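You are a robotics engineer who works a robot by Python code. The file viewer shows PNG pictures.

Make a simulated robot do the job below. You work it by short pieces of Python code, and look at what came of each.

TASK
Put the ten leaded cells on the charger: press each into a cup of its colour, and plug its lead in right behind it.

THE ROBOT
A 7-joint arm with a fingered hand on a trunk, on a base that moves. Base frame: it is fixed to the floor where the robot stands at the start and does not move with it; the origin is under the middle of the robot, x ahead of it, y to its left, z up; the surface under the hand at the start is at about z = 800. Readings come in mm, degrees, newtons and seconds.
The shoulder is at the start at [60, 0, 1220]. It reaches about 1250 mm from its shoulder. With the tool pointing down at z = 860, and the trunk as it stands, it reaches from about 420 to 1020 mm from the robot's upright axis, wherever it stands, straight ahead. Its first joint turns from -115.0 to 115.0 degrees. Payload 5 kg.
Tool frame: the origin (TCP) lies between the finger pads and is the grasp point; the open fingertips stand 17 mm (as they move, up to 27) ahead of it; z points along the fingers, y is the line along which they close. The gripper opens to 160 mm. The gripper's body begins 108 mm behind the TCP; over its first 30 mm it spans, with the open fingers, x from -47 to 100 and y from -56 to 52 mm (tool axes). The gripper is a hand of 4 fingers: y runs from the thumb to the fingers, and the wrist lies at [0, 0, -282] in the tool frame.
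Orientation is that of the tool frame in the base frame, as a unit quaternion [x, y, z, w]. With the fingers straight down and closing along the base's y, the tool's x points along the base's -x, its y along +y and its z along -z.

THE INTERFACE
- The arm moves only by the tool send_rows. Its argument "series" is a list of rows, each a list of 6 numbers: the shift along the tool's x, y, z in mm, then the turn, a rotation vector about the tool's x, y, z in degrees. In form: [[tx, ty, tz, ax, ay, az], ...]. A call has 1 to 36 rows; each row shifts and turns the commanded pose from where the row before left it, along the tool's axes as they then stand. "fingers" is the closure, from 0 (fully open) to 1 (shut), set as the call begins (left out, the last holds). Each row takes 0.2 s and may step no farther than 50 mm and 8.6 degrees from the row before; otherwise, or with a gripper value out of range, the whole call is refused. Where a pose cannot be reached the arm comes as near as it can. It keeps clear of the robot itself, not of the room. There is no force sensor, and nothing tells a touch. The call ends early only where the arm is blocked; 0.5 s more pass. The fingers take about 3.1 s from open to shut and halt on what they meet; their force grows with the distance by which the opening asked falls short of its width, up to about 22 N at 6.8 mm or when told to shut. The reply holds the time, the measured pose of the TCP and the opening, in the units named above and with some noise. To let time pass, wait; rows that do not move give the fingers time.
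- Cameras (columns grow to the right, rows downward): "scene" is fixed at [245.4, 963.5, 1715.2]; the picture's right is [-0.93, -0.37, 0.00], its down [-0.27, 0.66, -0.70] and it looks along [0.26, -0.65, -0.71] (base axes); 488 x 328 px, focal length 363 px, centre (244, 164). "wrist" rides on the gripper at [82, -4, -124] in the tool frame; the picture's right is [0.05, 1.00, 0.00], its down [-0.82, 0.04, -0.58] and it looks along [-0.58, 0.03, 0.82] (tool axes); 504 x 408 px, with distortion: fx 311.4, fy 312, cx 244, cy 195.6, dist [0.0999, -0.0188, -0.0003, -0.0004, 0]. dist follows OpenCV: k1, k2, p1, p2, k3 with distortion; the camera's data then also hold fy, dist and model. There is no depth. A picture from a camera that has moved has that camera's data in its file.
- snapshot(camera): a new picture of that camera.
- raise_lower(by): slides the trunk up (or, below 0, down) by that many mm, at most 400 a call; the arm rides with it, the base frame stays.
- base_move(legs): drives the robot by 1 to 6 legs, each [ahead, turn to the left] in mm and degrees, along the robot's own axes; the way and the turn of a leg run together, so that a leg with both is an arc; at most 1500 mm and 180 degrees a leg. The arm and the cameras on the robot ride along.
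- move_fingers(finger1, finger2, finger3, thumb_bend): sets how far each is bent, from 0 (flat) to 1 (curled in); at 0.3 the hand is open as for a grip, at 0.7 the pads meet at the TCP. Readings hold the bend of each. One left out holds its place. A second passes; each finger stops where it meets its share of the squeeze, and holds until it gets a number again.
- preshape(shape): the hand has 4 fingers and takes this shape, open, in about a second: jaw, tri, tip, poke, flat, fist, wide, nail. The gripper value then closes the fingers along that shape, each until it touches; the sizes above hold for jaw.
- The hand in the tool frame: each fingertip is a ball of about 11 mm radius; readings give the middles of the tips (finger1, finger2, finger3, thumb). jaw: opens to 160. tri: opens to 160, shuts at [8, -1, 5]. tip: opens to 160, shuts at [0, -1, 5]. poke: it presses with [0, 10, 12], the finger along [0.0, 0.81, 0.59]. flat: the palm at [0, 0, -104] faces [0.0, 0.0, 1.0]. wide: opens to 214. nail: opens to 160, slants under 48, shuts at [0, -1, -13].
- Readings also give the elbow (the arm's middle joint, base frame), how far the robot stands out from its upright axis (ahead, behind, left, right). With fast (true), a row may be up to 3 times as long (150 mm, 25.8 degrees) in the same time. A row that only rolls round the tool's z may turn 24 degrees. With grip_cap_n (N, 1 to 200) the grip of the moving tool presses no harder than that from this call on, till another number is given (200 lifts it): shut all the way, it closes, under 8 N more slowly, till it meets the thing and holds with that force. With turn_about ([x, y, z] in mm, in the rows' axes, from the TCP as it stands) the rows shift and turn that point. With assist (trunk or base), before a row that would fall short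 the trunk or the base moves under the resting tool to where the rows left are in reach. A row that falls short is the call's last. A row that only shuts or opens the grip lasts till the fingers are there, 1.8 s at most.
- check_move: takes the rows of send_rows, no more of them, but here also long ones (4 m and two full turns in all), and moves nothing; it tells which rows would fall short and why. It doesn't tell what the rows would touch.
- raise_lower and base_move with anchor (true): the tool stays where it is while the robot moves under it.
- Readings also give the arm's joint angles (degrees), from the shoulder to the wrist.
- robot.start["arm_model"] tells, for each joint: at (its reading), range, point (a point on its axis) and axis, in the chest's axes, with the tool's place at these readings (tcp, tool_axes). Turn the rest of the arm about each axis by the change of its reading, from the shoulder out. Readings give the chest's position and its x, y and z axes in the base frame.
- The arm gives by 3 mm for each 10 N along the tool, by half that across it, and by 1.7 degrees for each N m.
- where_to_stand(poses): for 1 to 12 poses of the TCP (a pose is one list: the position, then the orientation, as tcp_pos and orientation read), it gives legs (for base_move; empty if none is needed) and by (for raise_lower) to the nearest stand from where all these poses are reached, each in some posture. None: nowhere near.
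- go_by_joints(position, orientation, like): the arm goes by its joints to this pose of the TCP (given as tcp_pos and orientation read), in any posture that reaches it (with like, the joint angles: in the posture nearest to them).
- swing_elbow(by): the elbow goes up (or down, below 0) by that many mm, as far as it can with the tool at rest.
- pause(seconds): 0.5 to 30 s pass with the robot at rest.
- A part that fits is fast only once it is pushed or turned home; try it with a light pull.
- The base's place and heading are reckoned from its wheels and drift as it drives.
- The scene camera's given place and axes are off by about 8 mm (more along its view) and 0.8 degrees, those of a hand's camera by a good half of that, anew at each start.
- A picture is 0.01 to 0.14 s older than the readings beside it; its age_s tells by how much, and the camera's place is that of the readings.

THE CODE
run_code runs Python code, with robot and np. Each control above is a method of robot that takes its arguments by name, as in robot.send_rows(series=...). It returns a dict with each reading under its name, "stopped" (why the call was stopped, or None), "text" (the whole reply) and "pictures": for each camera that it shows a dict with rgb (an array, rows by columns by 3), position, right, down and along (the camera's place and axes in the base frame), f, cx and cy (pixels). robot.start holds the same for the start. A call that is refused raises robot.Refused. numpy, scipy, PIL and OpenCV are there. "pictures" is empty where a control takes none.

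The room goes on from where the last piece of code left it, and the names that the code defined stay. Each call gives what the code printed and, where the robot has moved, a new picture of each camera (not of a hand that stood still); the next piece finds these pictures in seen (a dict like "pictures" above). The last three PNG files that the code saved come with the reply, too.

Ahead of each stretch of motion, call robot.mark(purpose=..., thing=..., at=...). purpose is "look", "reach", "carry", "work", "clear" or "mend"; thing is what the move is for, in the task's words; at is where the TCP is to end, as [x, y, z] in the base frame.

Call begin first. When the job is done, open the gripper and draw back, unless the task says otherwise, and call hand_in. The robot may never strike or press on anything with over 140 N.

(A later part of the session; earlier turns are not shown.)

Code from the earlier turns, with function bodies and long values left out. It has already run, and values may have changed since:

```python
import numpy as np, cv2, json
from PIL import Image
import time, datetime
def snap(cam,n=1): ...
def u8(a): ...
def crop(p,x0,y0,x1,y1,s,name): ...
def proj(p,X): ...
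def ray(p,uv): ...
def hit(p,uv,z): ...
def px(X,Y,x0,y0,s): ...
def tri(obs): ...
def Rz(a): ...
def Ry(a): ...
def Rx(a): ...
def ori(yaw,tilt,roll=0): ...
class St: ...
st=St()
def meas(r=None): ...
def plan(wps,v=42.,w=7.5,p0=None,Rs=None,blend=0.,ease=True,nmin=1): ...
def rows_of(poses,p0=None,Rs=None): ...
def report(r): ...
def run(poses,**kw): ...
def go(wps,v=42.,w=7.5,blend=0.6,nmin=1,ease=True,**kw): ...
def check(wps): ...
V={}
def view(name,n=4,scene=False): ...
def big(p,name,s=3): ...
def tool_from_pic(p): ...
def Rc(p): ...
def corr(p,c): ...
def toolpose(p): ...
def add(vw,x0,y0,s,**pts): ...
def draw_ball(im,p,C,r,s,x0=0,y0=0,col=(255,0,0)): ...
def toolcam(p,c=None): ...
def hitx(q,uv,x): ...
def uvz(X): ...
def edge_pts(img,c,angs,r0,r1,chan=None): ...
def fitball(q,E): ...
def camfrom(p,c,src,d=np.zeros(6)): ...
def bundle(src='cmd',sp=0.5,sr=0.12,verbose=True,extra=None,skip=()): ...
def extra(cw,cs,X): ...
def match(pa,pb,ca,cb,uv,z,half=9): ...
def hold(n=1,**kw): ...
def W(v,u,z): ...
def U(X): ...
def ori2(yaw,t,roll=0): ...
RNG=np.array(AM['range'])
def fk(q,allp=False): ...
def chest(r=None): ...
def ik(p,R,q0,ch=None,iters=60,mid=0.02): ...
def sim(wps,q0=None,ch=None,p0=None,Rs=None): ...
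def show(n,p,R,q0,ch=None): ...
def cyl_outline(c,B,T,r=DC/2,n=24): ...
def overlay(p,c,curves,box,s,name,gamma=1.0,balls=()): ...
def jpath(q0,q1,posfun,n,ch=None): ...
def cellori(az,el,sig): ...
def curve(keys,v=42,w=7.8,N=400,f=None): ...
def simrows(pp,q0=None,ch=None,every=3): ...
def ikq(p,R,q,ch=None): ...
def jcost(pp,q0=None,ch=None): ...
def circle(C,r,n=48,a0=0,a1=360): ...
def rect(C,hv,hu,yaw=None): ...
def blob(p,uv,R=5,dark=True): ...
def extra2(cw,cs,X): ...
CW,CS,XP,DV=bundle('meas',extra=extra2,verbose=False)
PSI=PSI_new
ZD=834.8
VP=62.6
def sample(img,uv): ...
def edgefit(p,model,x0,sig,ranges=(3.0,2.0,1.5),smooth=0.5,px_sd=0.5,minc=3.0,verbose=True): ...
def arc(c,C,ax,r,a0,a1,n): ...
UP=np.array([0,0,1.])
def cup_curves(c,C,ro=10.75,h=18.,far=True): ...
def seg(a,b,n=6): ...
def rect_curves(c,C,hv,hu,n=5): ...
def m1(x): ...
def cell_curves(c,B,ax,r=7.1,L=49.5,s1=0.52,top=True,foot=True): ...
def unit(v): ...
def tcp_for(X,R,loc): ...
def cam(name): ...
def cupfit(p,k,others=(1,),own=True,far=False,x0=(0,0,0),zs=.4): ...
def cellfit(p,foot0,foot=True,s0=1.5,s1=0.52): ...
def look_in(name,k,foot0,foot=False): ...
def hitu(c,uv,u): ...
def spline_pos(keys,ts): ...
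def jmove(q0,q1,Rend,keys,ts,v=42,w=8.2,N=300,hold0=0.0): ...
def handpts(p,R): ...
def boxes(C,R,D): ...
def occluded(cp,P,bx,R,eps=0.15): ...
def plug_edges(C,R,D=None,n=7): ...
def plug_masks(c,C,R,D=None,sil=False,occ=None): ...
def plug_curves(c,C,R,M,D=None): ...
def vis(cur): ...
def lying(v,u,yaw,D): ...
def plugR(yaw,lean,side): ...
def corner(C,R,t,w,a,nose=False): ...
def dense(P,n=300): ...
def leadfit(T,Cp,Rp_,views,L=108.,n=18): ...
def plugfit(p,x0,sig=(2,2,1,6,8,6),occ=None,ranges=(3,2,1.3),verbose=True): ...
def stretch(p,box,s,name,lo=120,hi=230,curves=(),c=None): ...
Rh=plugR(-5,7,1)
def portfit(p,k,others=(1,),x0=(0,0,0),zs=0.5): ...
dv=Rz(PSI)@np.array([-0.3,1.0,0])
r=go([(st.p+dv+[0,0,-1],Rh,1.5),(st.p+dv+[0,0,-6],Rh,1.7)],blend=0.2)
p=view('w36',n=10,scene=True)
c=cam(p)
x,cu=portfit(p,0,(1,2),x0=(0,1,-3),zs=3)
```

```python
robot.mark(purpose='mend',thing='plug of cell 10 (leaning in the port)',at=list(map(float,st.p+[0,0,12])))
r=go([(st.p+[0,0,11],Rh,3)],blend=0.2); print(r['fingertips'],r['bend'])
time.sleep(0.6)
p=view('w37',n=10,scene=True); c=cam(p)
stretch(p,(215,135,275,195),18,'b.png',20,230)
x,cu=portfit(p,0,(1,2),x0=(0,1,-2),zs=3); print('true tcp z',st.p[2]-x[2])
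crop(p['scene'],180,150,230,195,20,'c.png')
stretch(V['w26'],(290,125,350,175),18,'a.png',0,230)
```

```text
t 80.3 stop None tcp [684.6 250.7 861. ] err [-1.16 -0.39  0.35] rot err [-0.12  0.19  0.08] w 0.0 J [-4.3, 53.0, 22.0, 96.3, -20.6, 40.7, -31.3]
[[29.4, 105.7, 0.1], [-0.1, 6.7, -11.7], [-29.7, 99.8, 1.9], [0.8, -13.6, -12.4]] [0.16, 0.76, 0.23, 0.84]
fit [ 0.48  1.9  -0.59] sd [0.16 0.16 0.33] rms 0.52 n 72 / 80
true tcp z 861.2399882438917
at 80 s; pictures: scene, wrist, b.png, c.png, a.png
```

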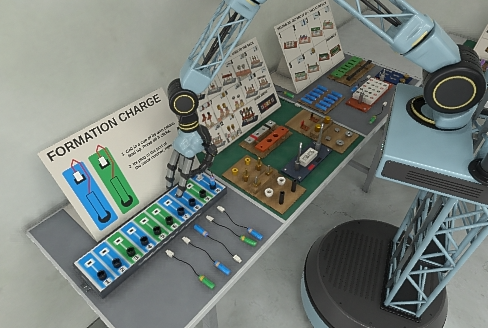

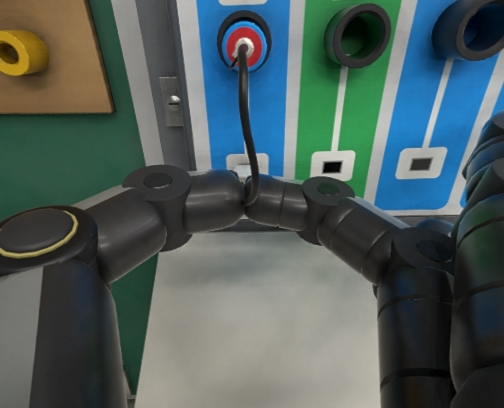

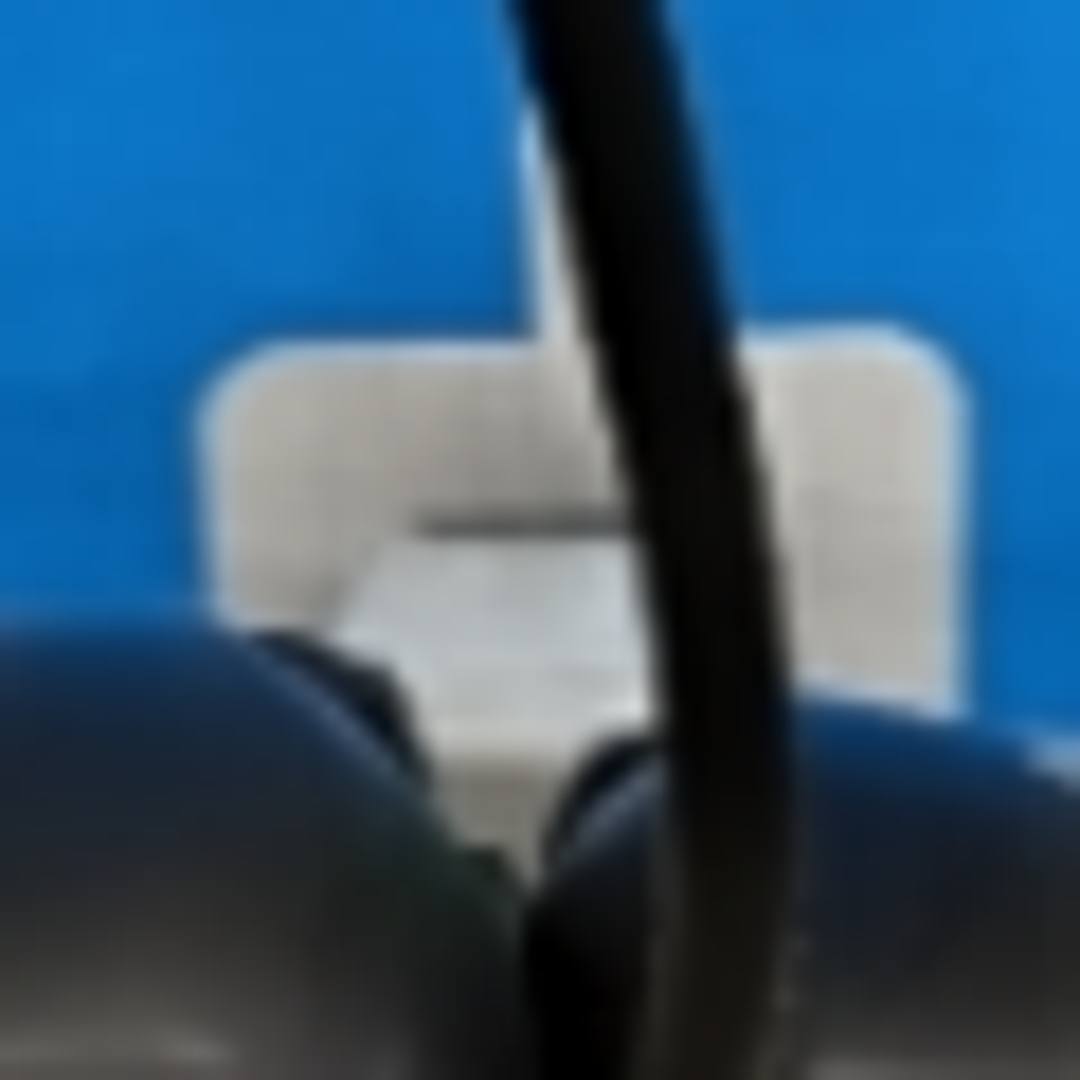

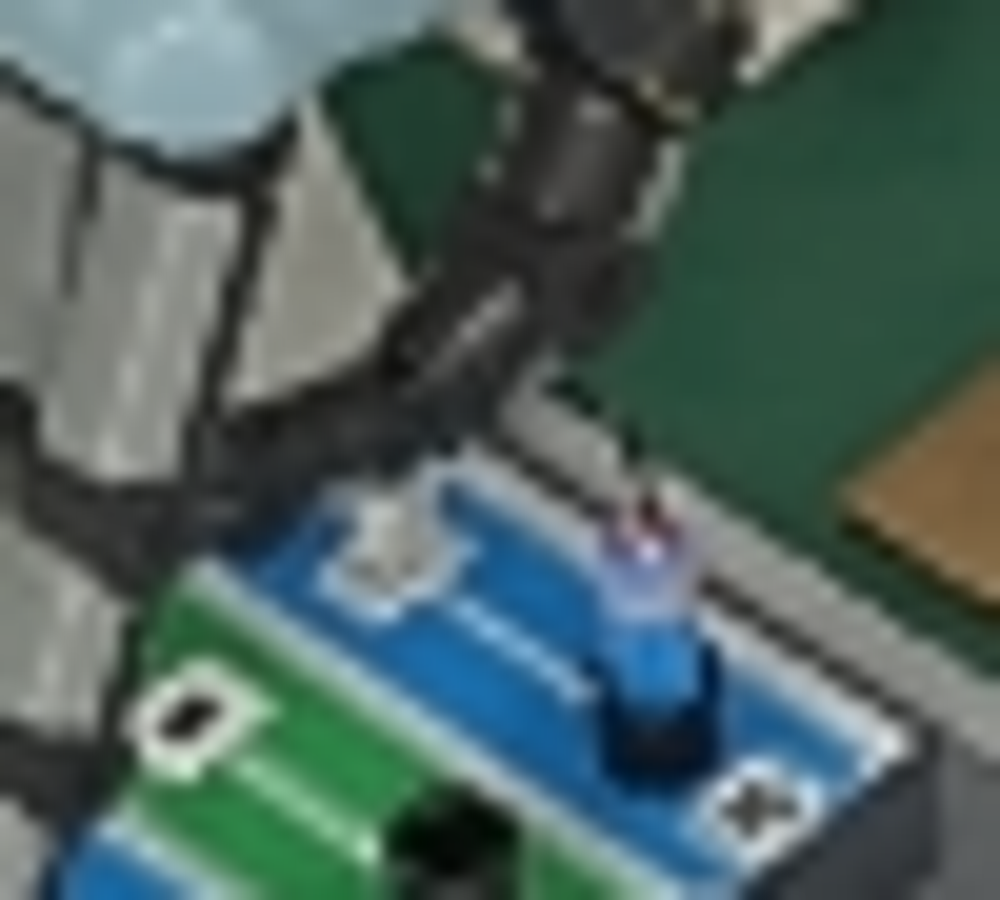

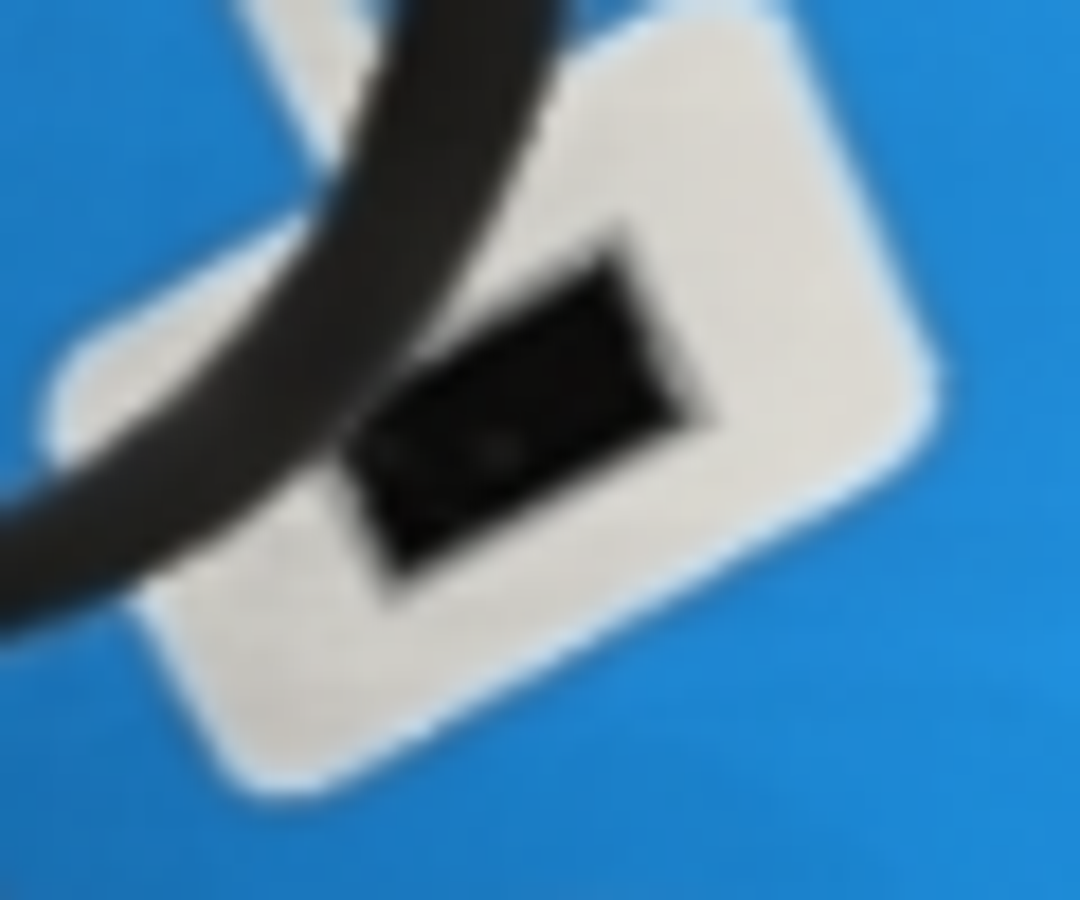

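```python
off=np.array([0.2,1.3,-1.3])   # where the charger appears against the commanded pose here
Rh=plugR(0,0,-2); PG=np.array([0,-2.2,-4.5])
top=W(*(off+[VP,-1,ZD+21.5]))
pp=[(st.p.copy(),st.R.copy())]*5+plan([(top-Rh@PG+[0,0,7],Rh)],v=3,w=2.5)
r=run(pp,fingers=0.87); print(r['fingertips'],r['bend'])
time.sleep(0.6)
p=view('w38',n=10,scene=True); c=cam(p)
x,cu=portfit(p,0,(1,2),x0=off,zs=3)
Cq,Rq=W(*(x+[VP,0,ZD+20])),plugR(0,0,0)
stretch(p,(210,140,280,210),16,'b.png',20,230,curves=vis(plug_curves(c,Cq,Rq,plug_masks(c,Cq,Rq))),c=c)
stretch(p,(210,140,280,210),16,'a.png',100,230)
```

```text
t 83.4 stop None tcp [688.3 251.2 858.1] err [-0.87  0.19  0.52] rot err [-0.09 -0.02 -0.01] w 20.9 J [-6.9, 50.4, 18.9, 101.5, -25.8, 31.0, -30.4]
[[30.3, 120.2, -10.7], [-0.1, 20.5, -11.5], [-30.3, 121.5, -13.8], [-0.3, -23.3, -14.4]] [0.04, 0.7, 0.03, 0.55]
fit [-0.13  1.56 -0.53] sd [0.19 0.19 0.32] rms 0.49 n 76 / 80
at 83 s; pictures: scene, wrist, b.png, a.png
```

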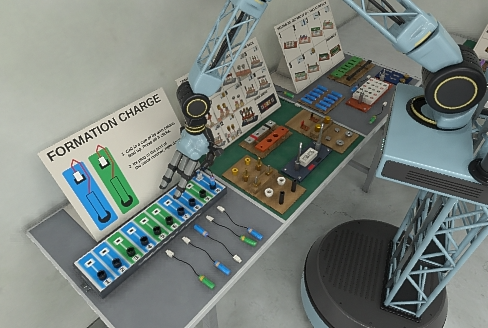

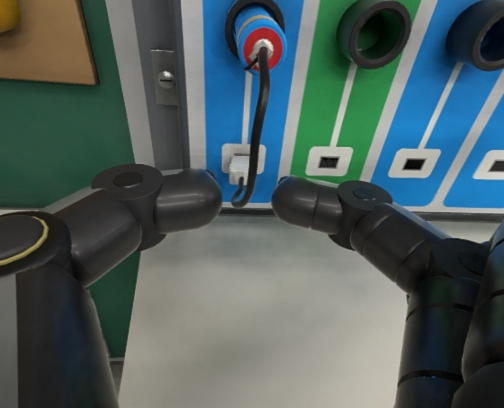

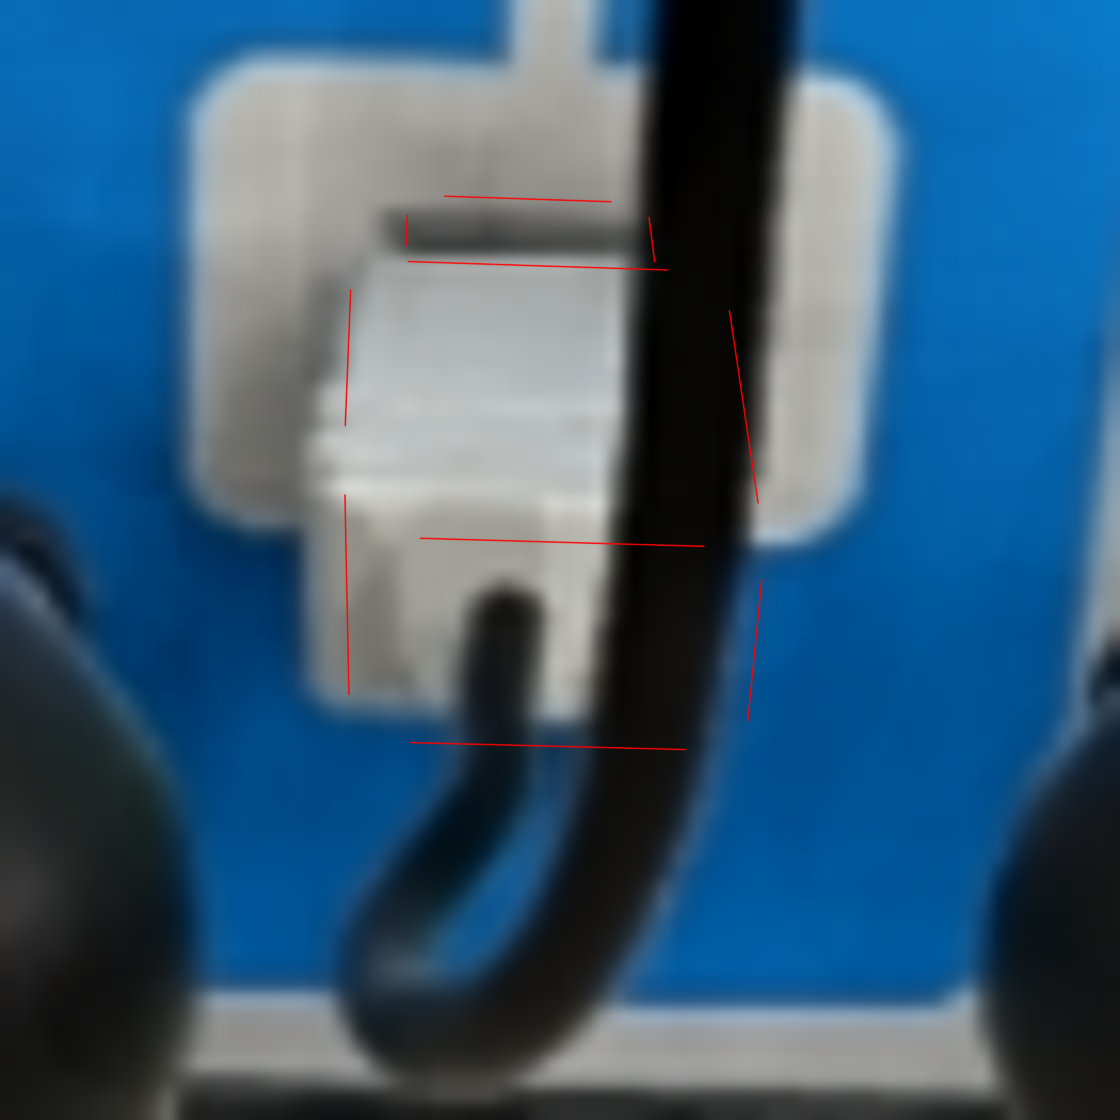

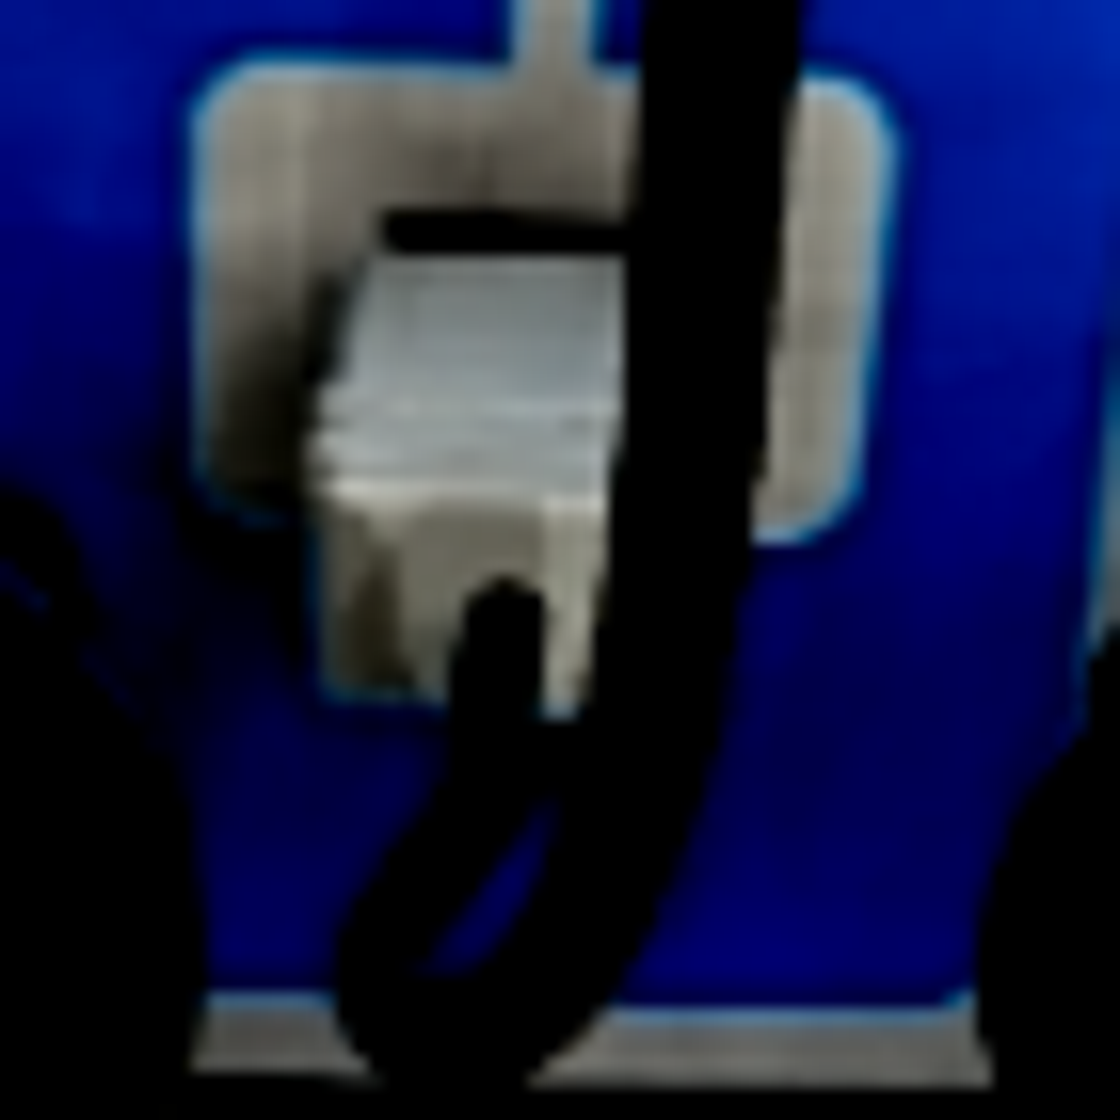

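```python
top=W(*(x+[VP-0.8,-0.6,ZD+20]))+[0,0,-0.7]
robot.mark(purpose='work',thing='plug into port 10',at=list(map(float,top-Rh@PG+[0,0,-4])))
r=go([(top-Rh@PG,Rh,4)])
r=hold(1,fingers=1.0,grip_cap_n=7); print(r['fingertips'],r['bend'])
time.sleep(0.5)
p=view('w39',n=8); c=cam(p)
x,cu=portfit(p,0,(1,2),x0=x,zs=3); print('true tcp z',st.p[2]-x[2])
Cq,Rq=W(*(x+[VP,0,ZD+20])),plugR(0,0,0)
stretch(p,(205,140,285,220),14,'b.png',0,200,curves=vis(plug_curves(c,Cq,Rq,plug_masks(c,Cq,Rq))),c=c)
```

```text
t 84.4 stop None tcp [686.3 251.  850.6] err [-2.   -0.98  1.45] rot err [-0.09 -0.02 -0.01] w 20.9 J [-7.3, 51.0, 18.5, 101.4, -26.0, 30.3, -30.1]
t 86.1 stop None tcp [686.3 250.9 850.3] err [-2.   -1.08  1.15] rot err [-0.09 -0.02 -0.01] w 3.6 J [-7.3, 51.0, 18.5, 101.4, -26.1, 30.3, -30.1]
[[30.6, 112.7, -5.7], [0.3, 10.8, -10.7], [-30.6, 106.5, -0.5], [0.9, -15.8, -14.7]] [0.12, 0.74, 0.16, 0.59]
fit [-0.27  1.43 -0.98] sd [0.19 0.17 0.28] rms 0.52 n 74 / 80
true tcp z 850.1240781781131
at 86 s; pictures: scene, wrist, b.png
```

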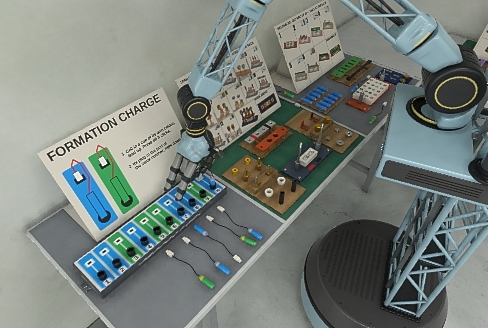

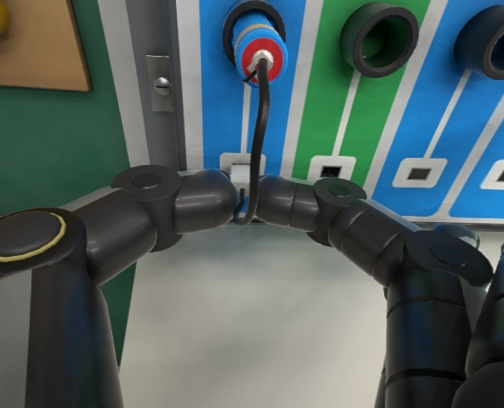

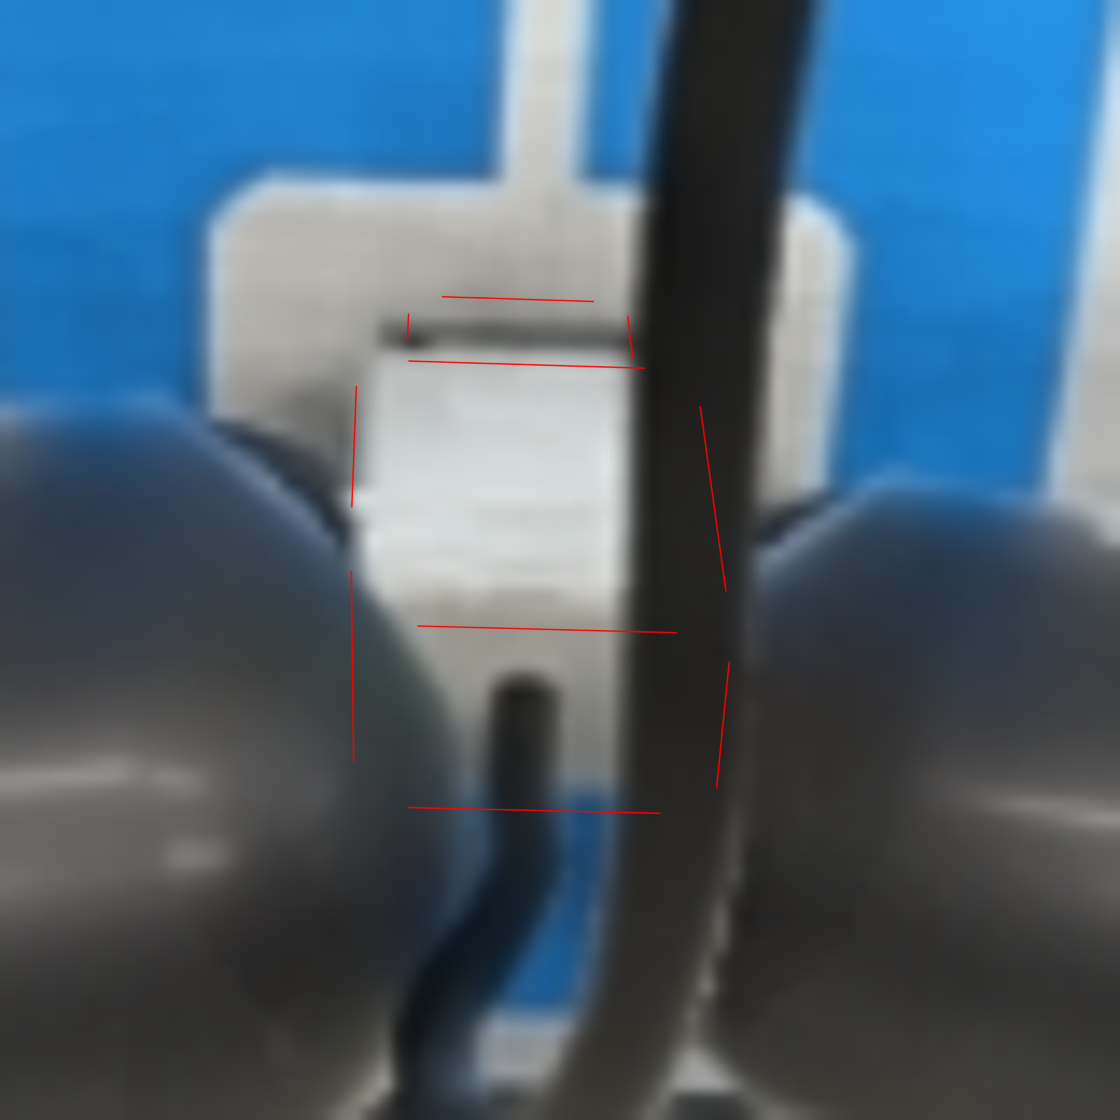

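```python
r=run([(st.p.copy(),Rh)]*2+[(st.p+[0,0,-d],Rh) for d in (1.5,3,4.5,6,7)],grip_cap_n=15); print(r['fingertips'],r['bend'])
time.sleep(0.5)
def look_plug(name,k,x0,h=0,others=(1,2)):
    p=view(name,n=8); c=cam(p)
    x,cu=portfit(p,k,others,x0=x0,zs=3); print('true tcp z',st.p[2]-x[2])
    Cq,Rq=W(*(x+[VP,46*k,ZD+17+h])),plugR(0,0,0)
    stretch(p,(205,140,285,220),14,'b.png',0,220,curves=vis(plug_curves(c,Cq,Rq,plug_masks(c,Cq,Rq))),c=c); return x
x=look_plug('w40',0,x+[0,0,-4])
```

```text
t 87.8 stop None tcp [689.3 251.2 847. ] err [ 1.   -0.78  4.85] rot err [ 0.   -0.15 -0.01] w 3.0 J [-7.5, 51.4, 18.3, 101.3, -26.2, 30.1, -30.0]
[[29.7, 95.3, 5.1], [0.2, 10.4, -12.0], [-30.7, 95.5, 4.5], [0.9, -15.8, -14.7]] [0.27, 0.74, 0.26, 0.59]
fit [-0.36  1.24 -4.47] sd [0.19 0.18 0.28] rms 0.53 n 66 / 80
true tcp z 846.6191286412133
at 88 s; pictures: scene, wrist, b.png
```

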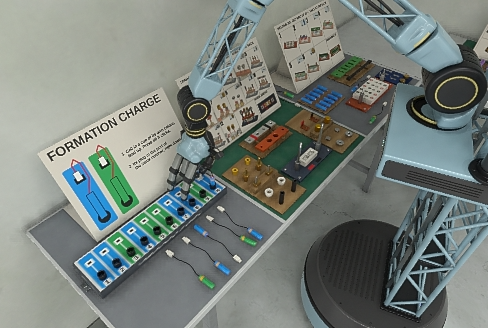

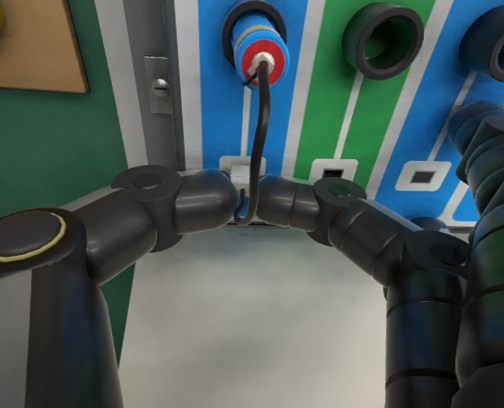

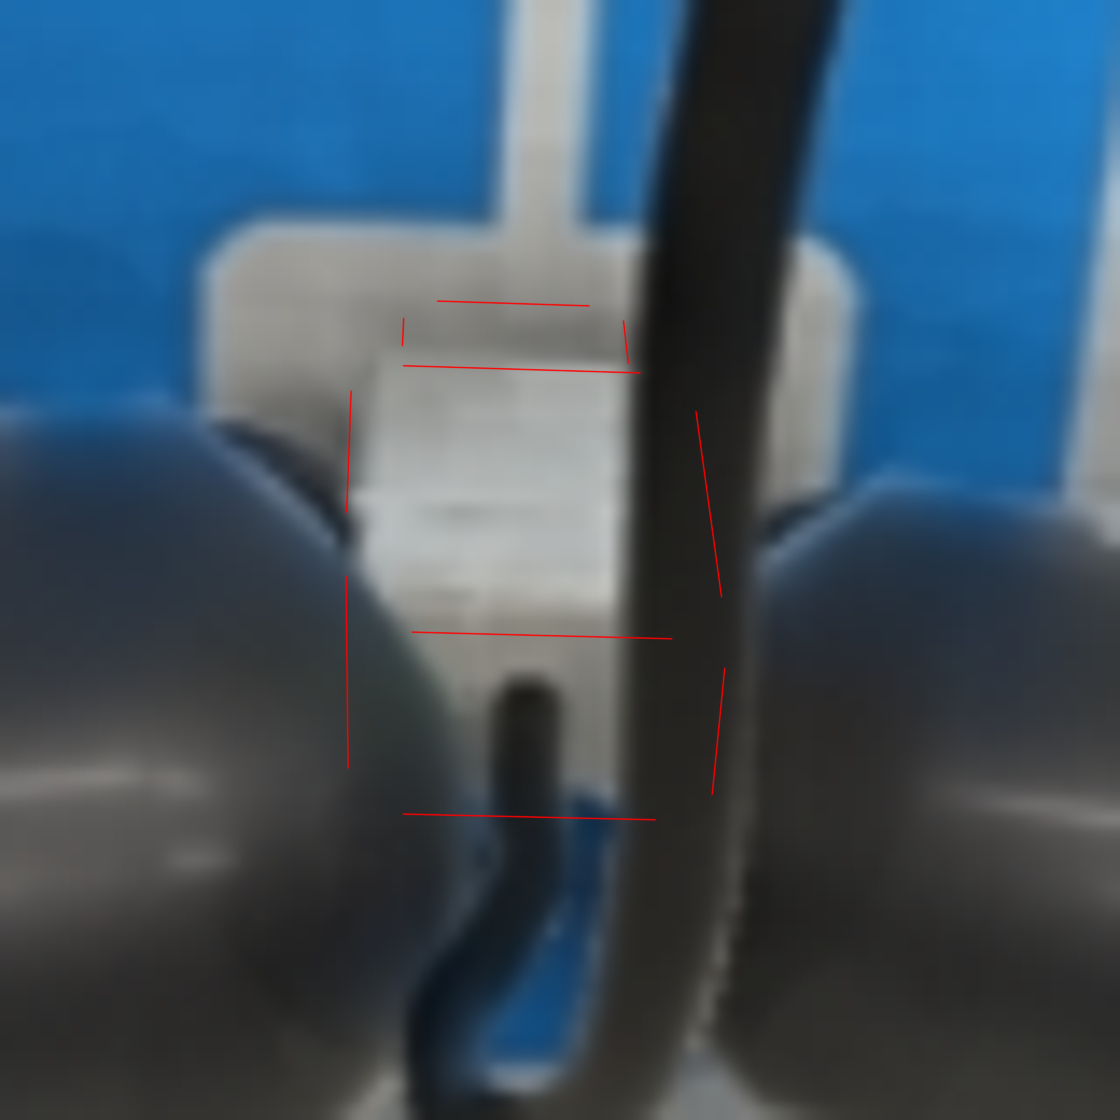

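```python
import time
p=view('w41',n=4,scene=True)
big(p,'a.png',2); big(p['scene'],'b.png',3)
print(st.last['text'])
```

```text
clock: 87.8
tcp_pos: [689.3, 251.2, 847.0]
orientation: [0.157, 0.987, 0.017, 0.004]
width: 3.0
shape: nail
bend: [0.27, 0.74, 0.26, 0.59]
fingertips: [[29.7, 95.3, 5.1], [0.2, 10.4, -12.0], [-30.7, 95.5, 4.5], [0.9, -15.8, -14.7]]
joint angles: [-7.5, 51.4, 18.3, 101.3, -26.2, 30.1, -30.0]
elbow: [469.6, 69.9, 1500.7]
joints allow a turn about the tool's z of: [270.0, -170.0]
trunk travel left (down, up): [-575.0, 415.0]
robot x, y, heading: [1.8, 0.3, 0.1]
stands out: [761.0, 310.0, 366.0, 350.0]
chest position: [0.5, 0.5, 1219.7]
chest axes: [[1.0, 0.0, 0.0003], [0.0, 1.0, 0.0], [-0.0003, 0.0, 1.0]]
at 88 s; pictures: a.png, b.png
```

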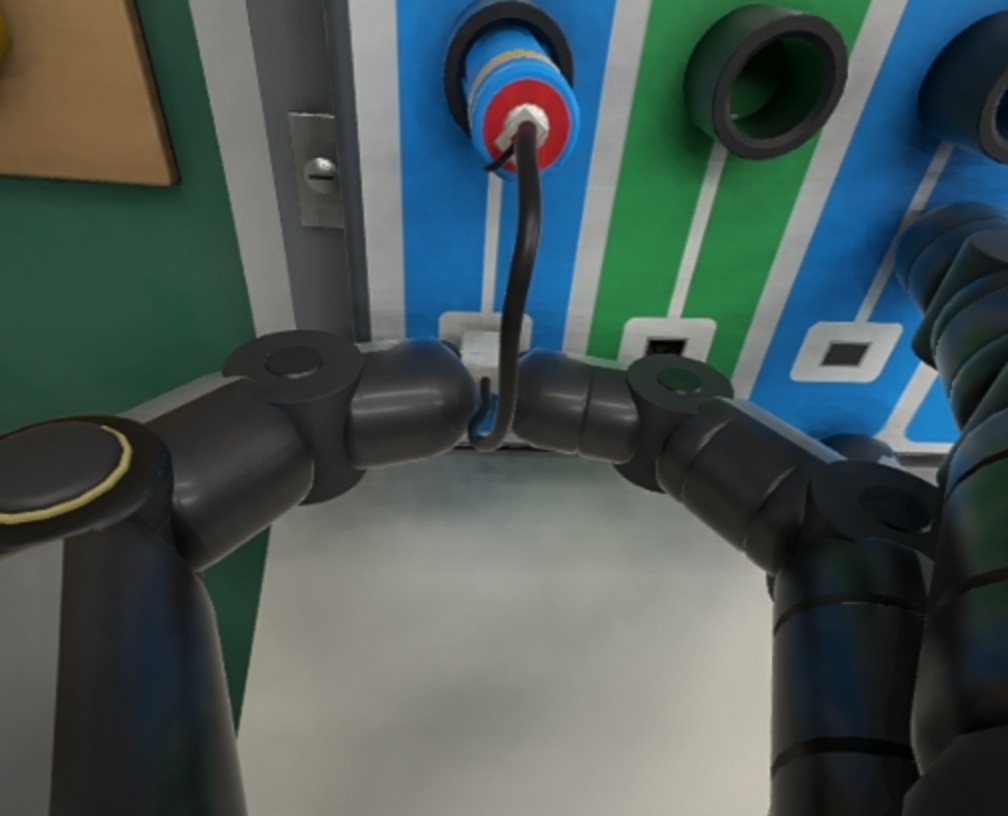

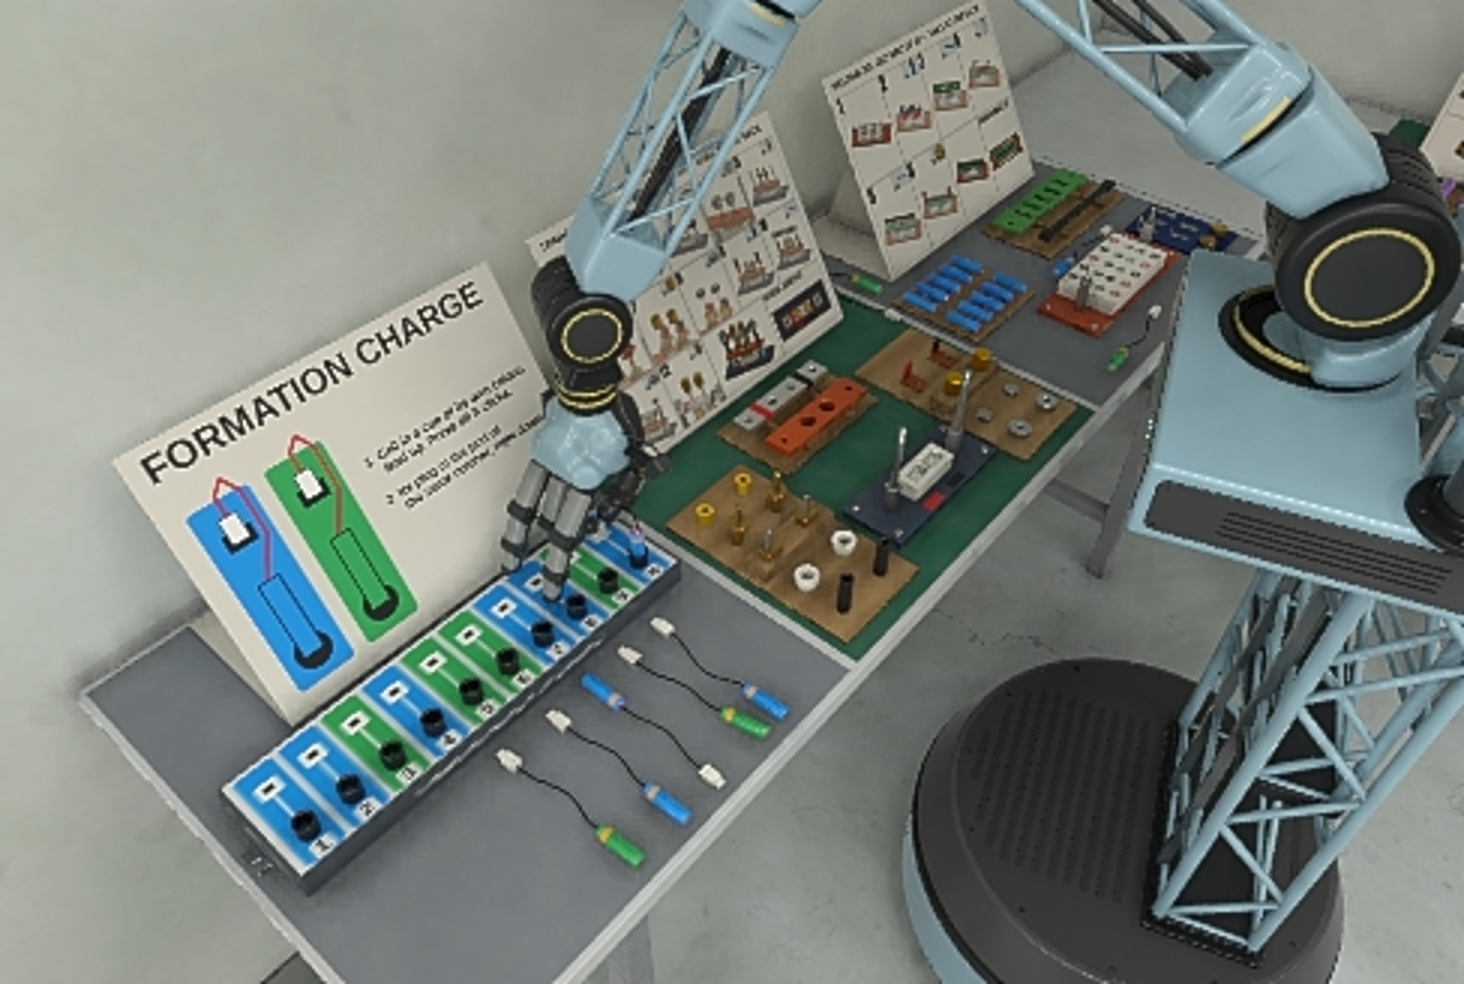

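```python
for a,R,r in st.log[-12:]:
    print(np.round(U(a),2), np.round(U(r['tcp_pos']),1), r['width'], r['clock'], r['fingertips'][1], r['fingertips'][3])
for i,n in enumerate(['w37','w38','w39','w40']):
    print(n, np.round(U(V[n]['cmd'][0]),2))
ims=[u8(V[n]['rgb'])[140:220,205:285] for n in ['w37','w38','w39','w41']]
Image.fromarray(np.hstack(ims)).resize((320*5,80*5),Image.BICUBIC).save('a.png')
```

```text
[ 55.  -6. 876.] [ 55.1  -5.6 877.3] 0.0 70.5 [-0.2, 7.2, -11.2] [0.5, -13.0, -13.2]
[ 60.73   0.47 867.45] [ 61.1  -2.2 869.1] 0.0 72.3 [-0.2, 7.2, -11.2] [0.5, -13.0, -13.2]
[ 60.03   1.57 859.95] [ 60.4   3.  862.6] 0.0 73.8 [0.3, 5.7, -12.1] [-0.1, -12.2, -13.2]
[ 59.33   0.57 863.45] [ 59.3   1.3 865.8] 0.0 74.7 [-0.6, 7.3, -12.1] [-0.1, -13.3, -13.4]
[ 59.93   0.57 865.65] [ 60.4   1.3 866.1] 0.0 75.5 [-0.2, 7.7, -11.9] [-0.1, -13.3, -13.4]
[ 59.83   0.67 855.65] [ 60.1   0.1 859.3] 0.0 77.2 [-0.3, 6.4, -12.0] [0.4, -12.0, -12.8]
[ 59.53   1.67 849.65] [ 59.6   2.  853.6] 0.0 78.7 [-0.1, 6.7, -11.7] [-0.5, -12.0, -14.5]
[ 59.53   1.67 860.65] [ 58.6   0.9 861. ] 0.0 80.3 [-0.1, 6.7, -11.7] [0.8, -13.6, -12.4]
[ 62.8    2.66 857.58] [ 61.9   2.6 858.1] 20.9 83.4 [-0.1, 20.5, -11.5] [-0.3, -23.3, -14.4]
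[ 61.67   3.31 849.15] [ 60.1   1.8 850.6] 20.9 84.4 [-0.1, 20.5, -11.5] [-0.3, -23.3, -14.4]
[ 61.67   3.31 849.15] [ 60.1   1.7 850.3] 3.6 86.1 [0.3, 10.8, -10.7] [0.9, -15.8, -14.7]
[ 61.67   3.31 842.15] [ 62.9   2.9 847. ] 3.0 87.8 [0.2, 10.4, -12.0] [0.9, -15.8, -14.7]
w37 [ 59.53   1.67 860.65]
w38 [ 62.8    2.66 857.58]
w39 [ 61.67   3.31 849.15]
w40 [ 61.67   3.31 842.15]
at 88 s; pictures: a.png
```

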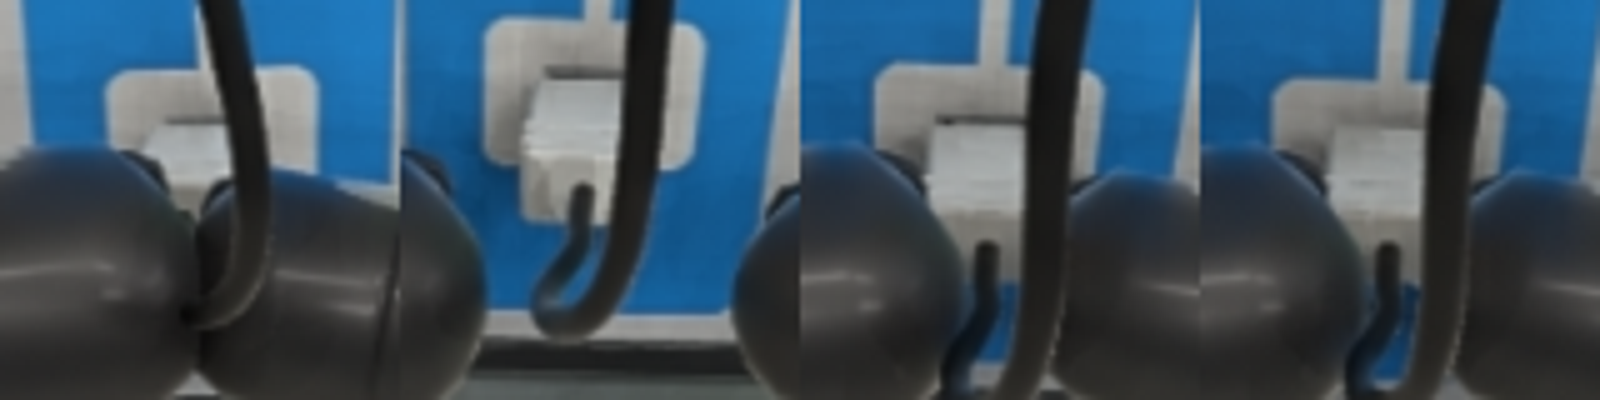

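```python
robot.mark(purpose='work',thing='plug of the blue cell in port 10',at=[float(x) for x in st.p-UP*2.5])
go([(st.p-UP*2.5,st.R)]); time.sleep(0.5)
p=view('w42',n=8)
for n in ('w41','w42'):
    x,cu=portfit(V[n],0,(1,2),x0=(0,1.4,-3),zs=3); print('true tcp z',V[n]['cmd'][0][2]-x[2])
ims=[u8(V[n]['rgb'])[140:220,205:285] for n in ['w41','w42']]
Image.fromarray(np.hstack(ims)).resize((160*9,80*9),Image.BICUBIC).save('a.png')
```

```text
t 88.3 stop None tcp [689.4 250.6 845.7] err [ 1.1  -1.38  6.05] rot err [ 0.   -0.15 -0.01] w 3.4 J [-7.6, 51.5, 18.3, 101.2, -26.2, 30.0, -30.0]
fit [-0.36  1.23 -4.47] sd [0.19 0.18 0.28] rms 0.55 n 67 / 80
true tcp z 846.6120145813002
fit [-0.94 -1.3   0.14] sd [0.53 0.36 0.84] rms 0.75 n 15 / 80
true tcp z 839.5053479677705
at 89 s; pictures: scene, wrist, a.png
```

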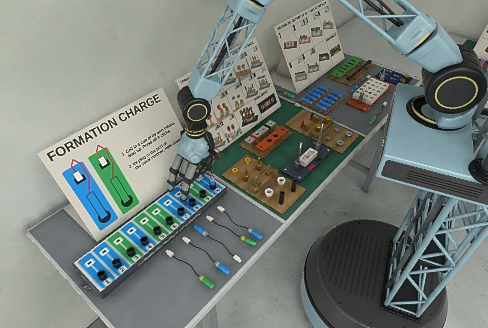

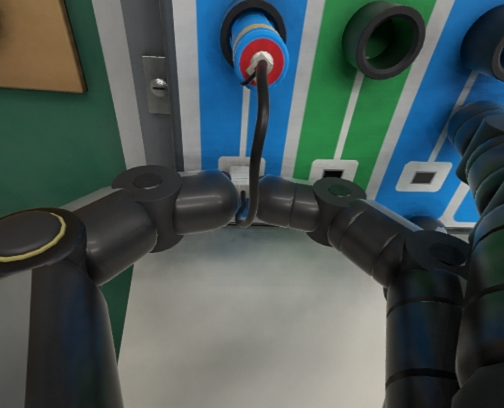

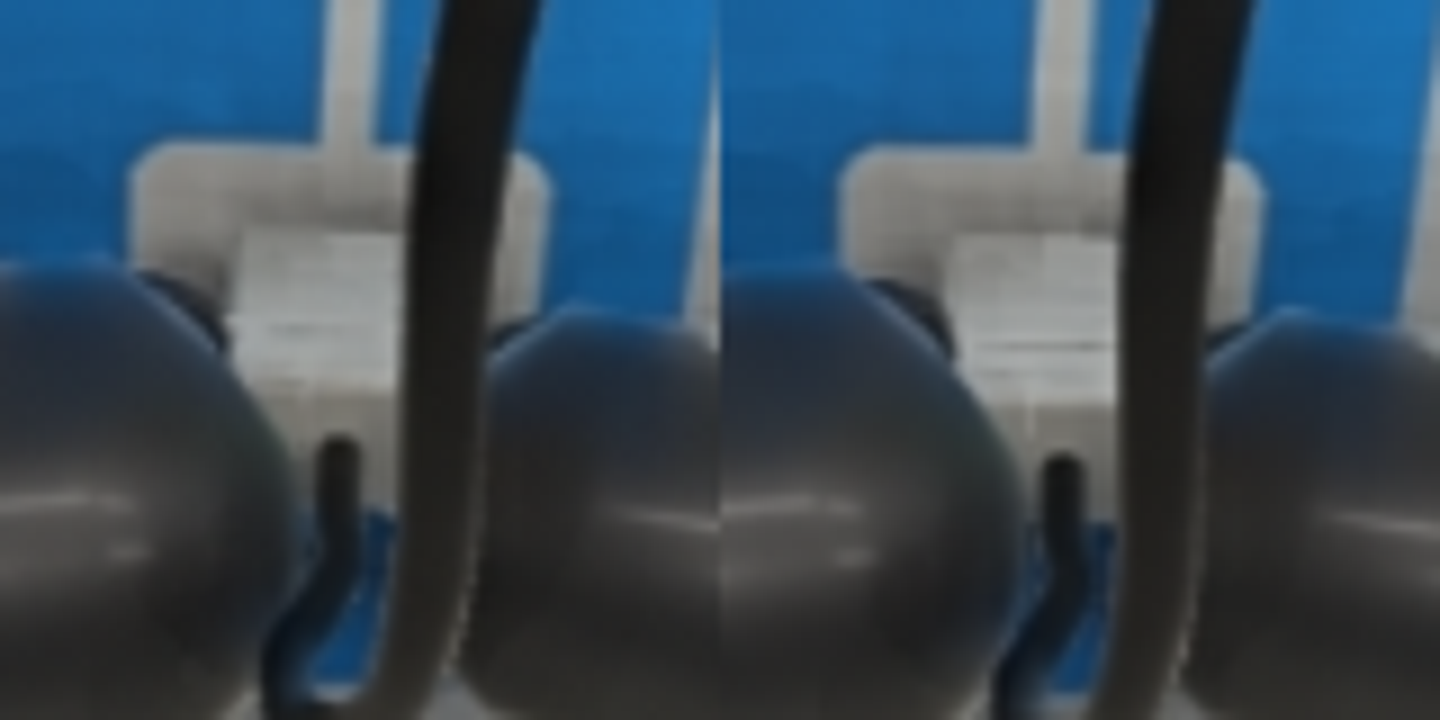

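```python
tgt=st.p.copy(); tgt[2]=848.6
robot.mark(purpose='work',thing='light pull on the plug in port 10',at=[float(x) for x in tgt])
go([(tgt,st.R)],v=5,ease=False); time.sleep(0.5)
p=view('w43',n=8)
x,cu=portfit(p,0,(1,2),x0=(0,1.4,0),zs=3); print('true tcp z',st.p[2]-x[2])
ims=[u8(V[n]['rgb'])[140:220,205:285] for n in ['w42','w43']]
Image.fromarray(np.hstack(ims)).resize((160*9,80*9),Image.BICUBIC).save('a.png')
```

```text
t 90.0 stop None tcp [689.2 251.5 848.5] err [ 0.9  -0.48 -0.1 ] rot err [-0.09 -0.02 -0.01] w 1.7 J [-7.4, 51.3, 18.5, 101.2, -26.0, 30.3, -30.1]
fit [-1.    0.56  0.71] sd [0.2  0.19 0.29] rms 0.63 n 73 / 80
true tcp z 847.8948152273719
at 90 s; pictures: scene, wrist, a.png
```

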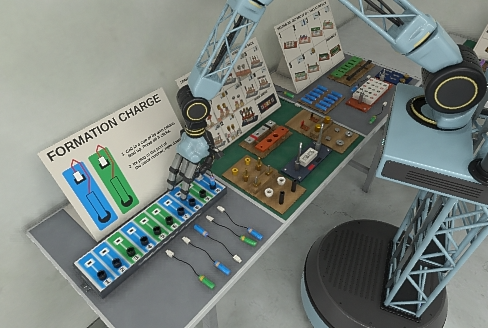

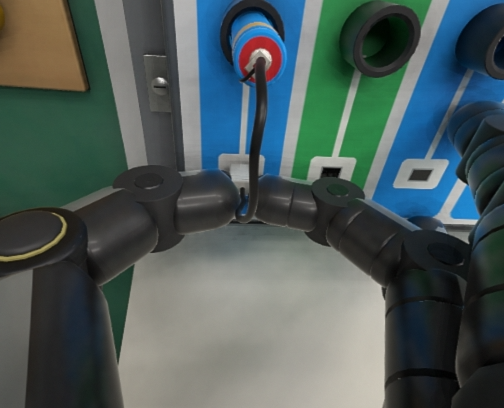

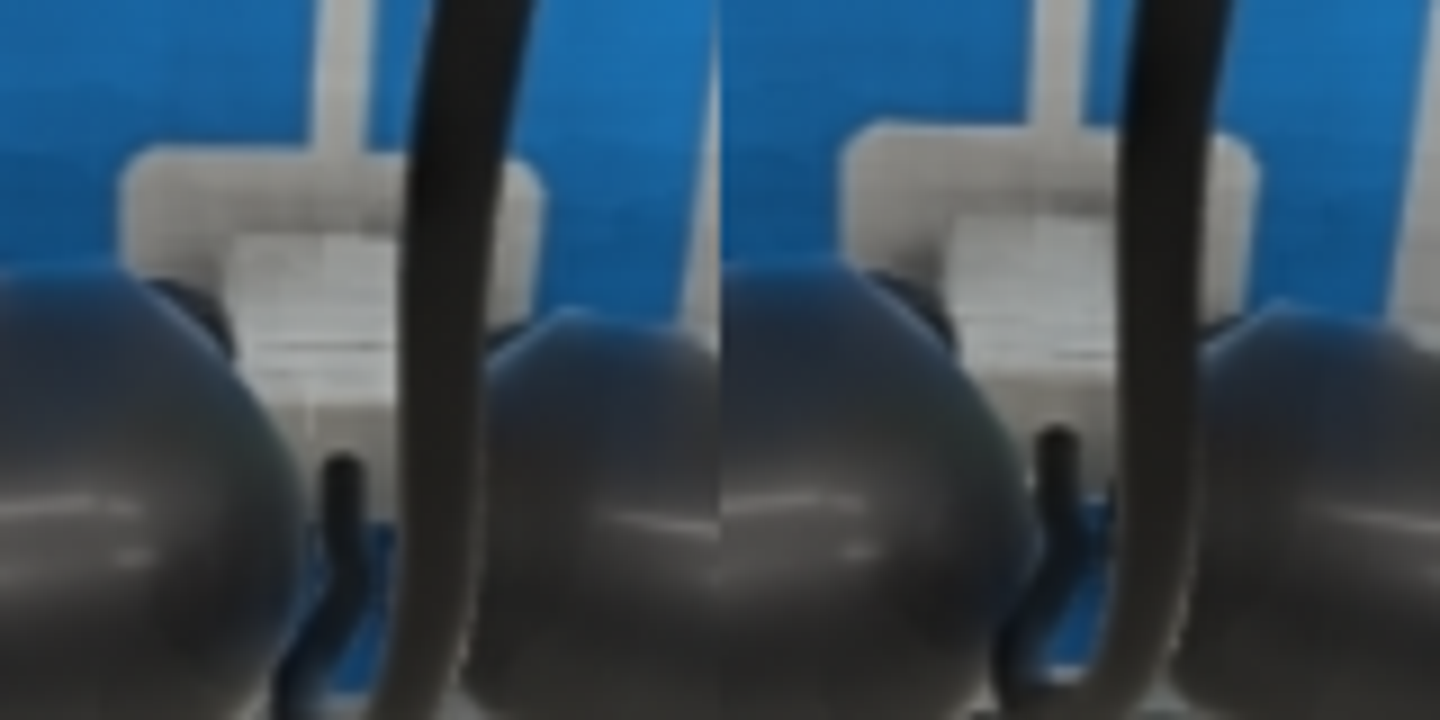

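```python
S=snap('scene',24); V['S2']=S
crop(S,255,70,335,125,14,'a.png'); crop(S,330,55,410,135,12,'b.png')
cs=corr(S,CS)
print(RNG)
print(CS, CW)
```

```text
[[-112.  112.]
 [ -18.  155.]
 [-147.  147.]
 [   2.  147.]
 [-164.  164.]
 [-115.  115.]
 [-172.  172.]]
[ 1.92  2.58  4.05  1.09  0.12 -0.48] [-0.15  1.02  2.74 -0.15  0.83 -0.  ]
at 90 s; pictures: a.png, b.png
```

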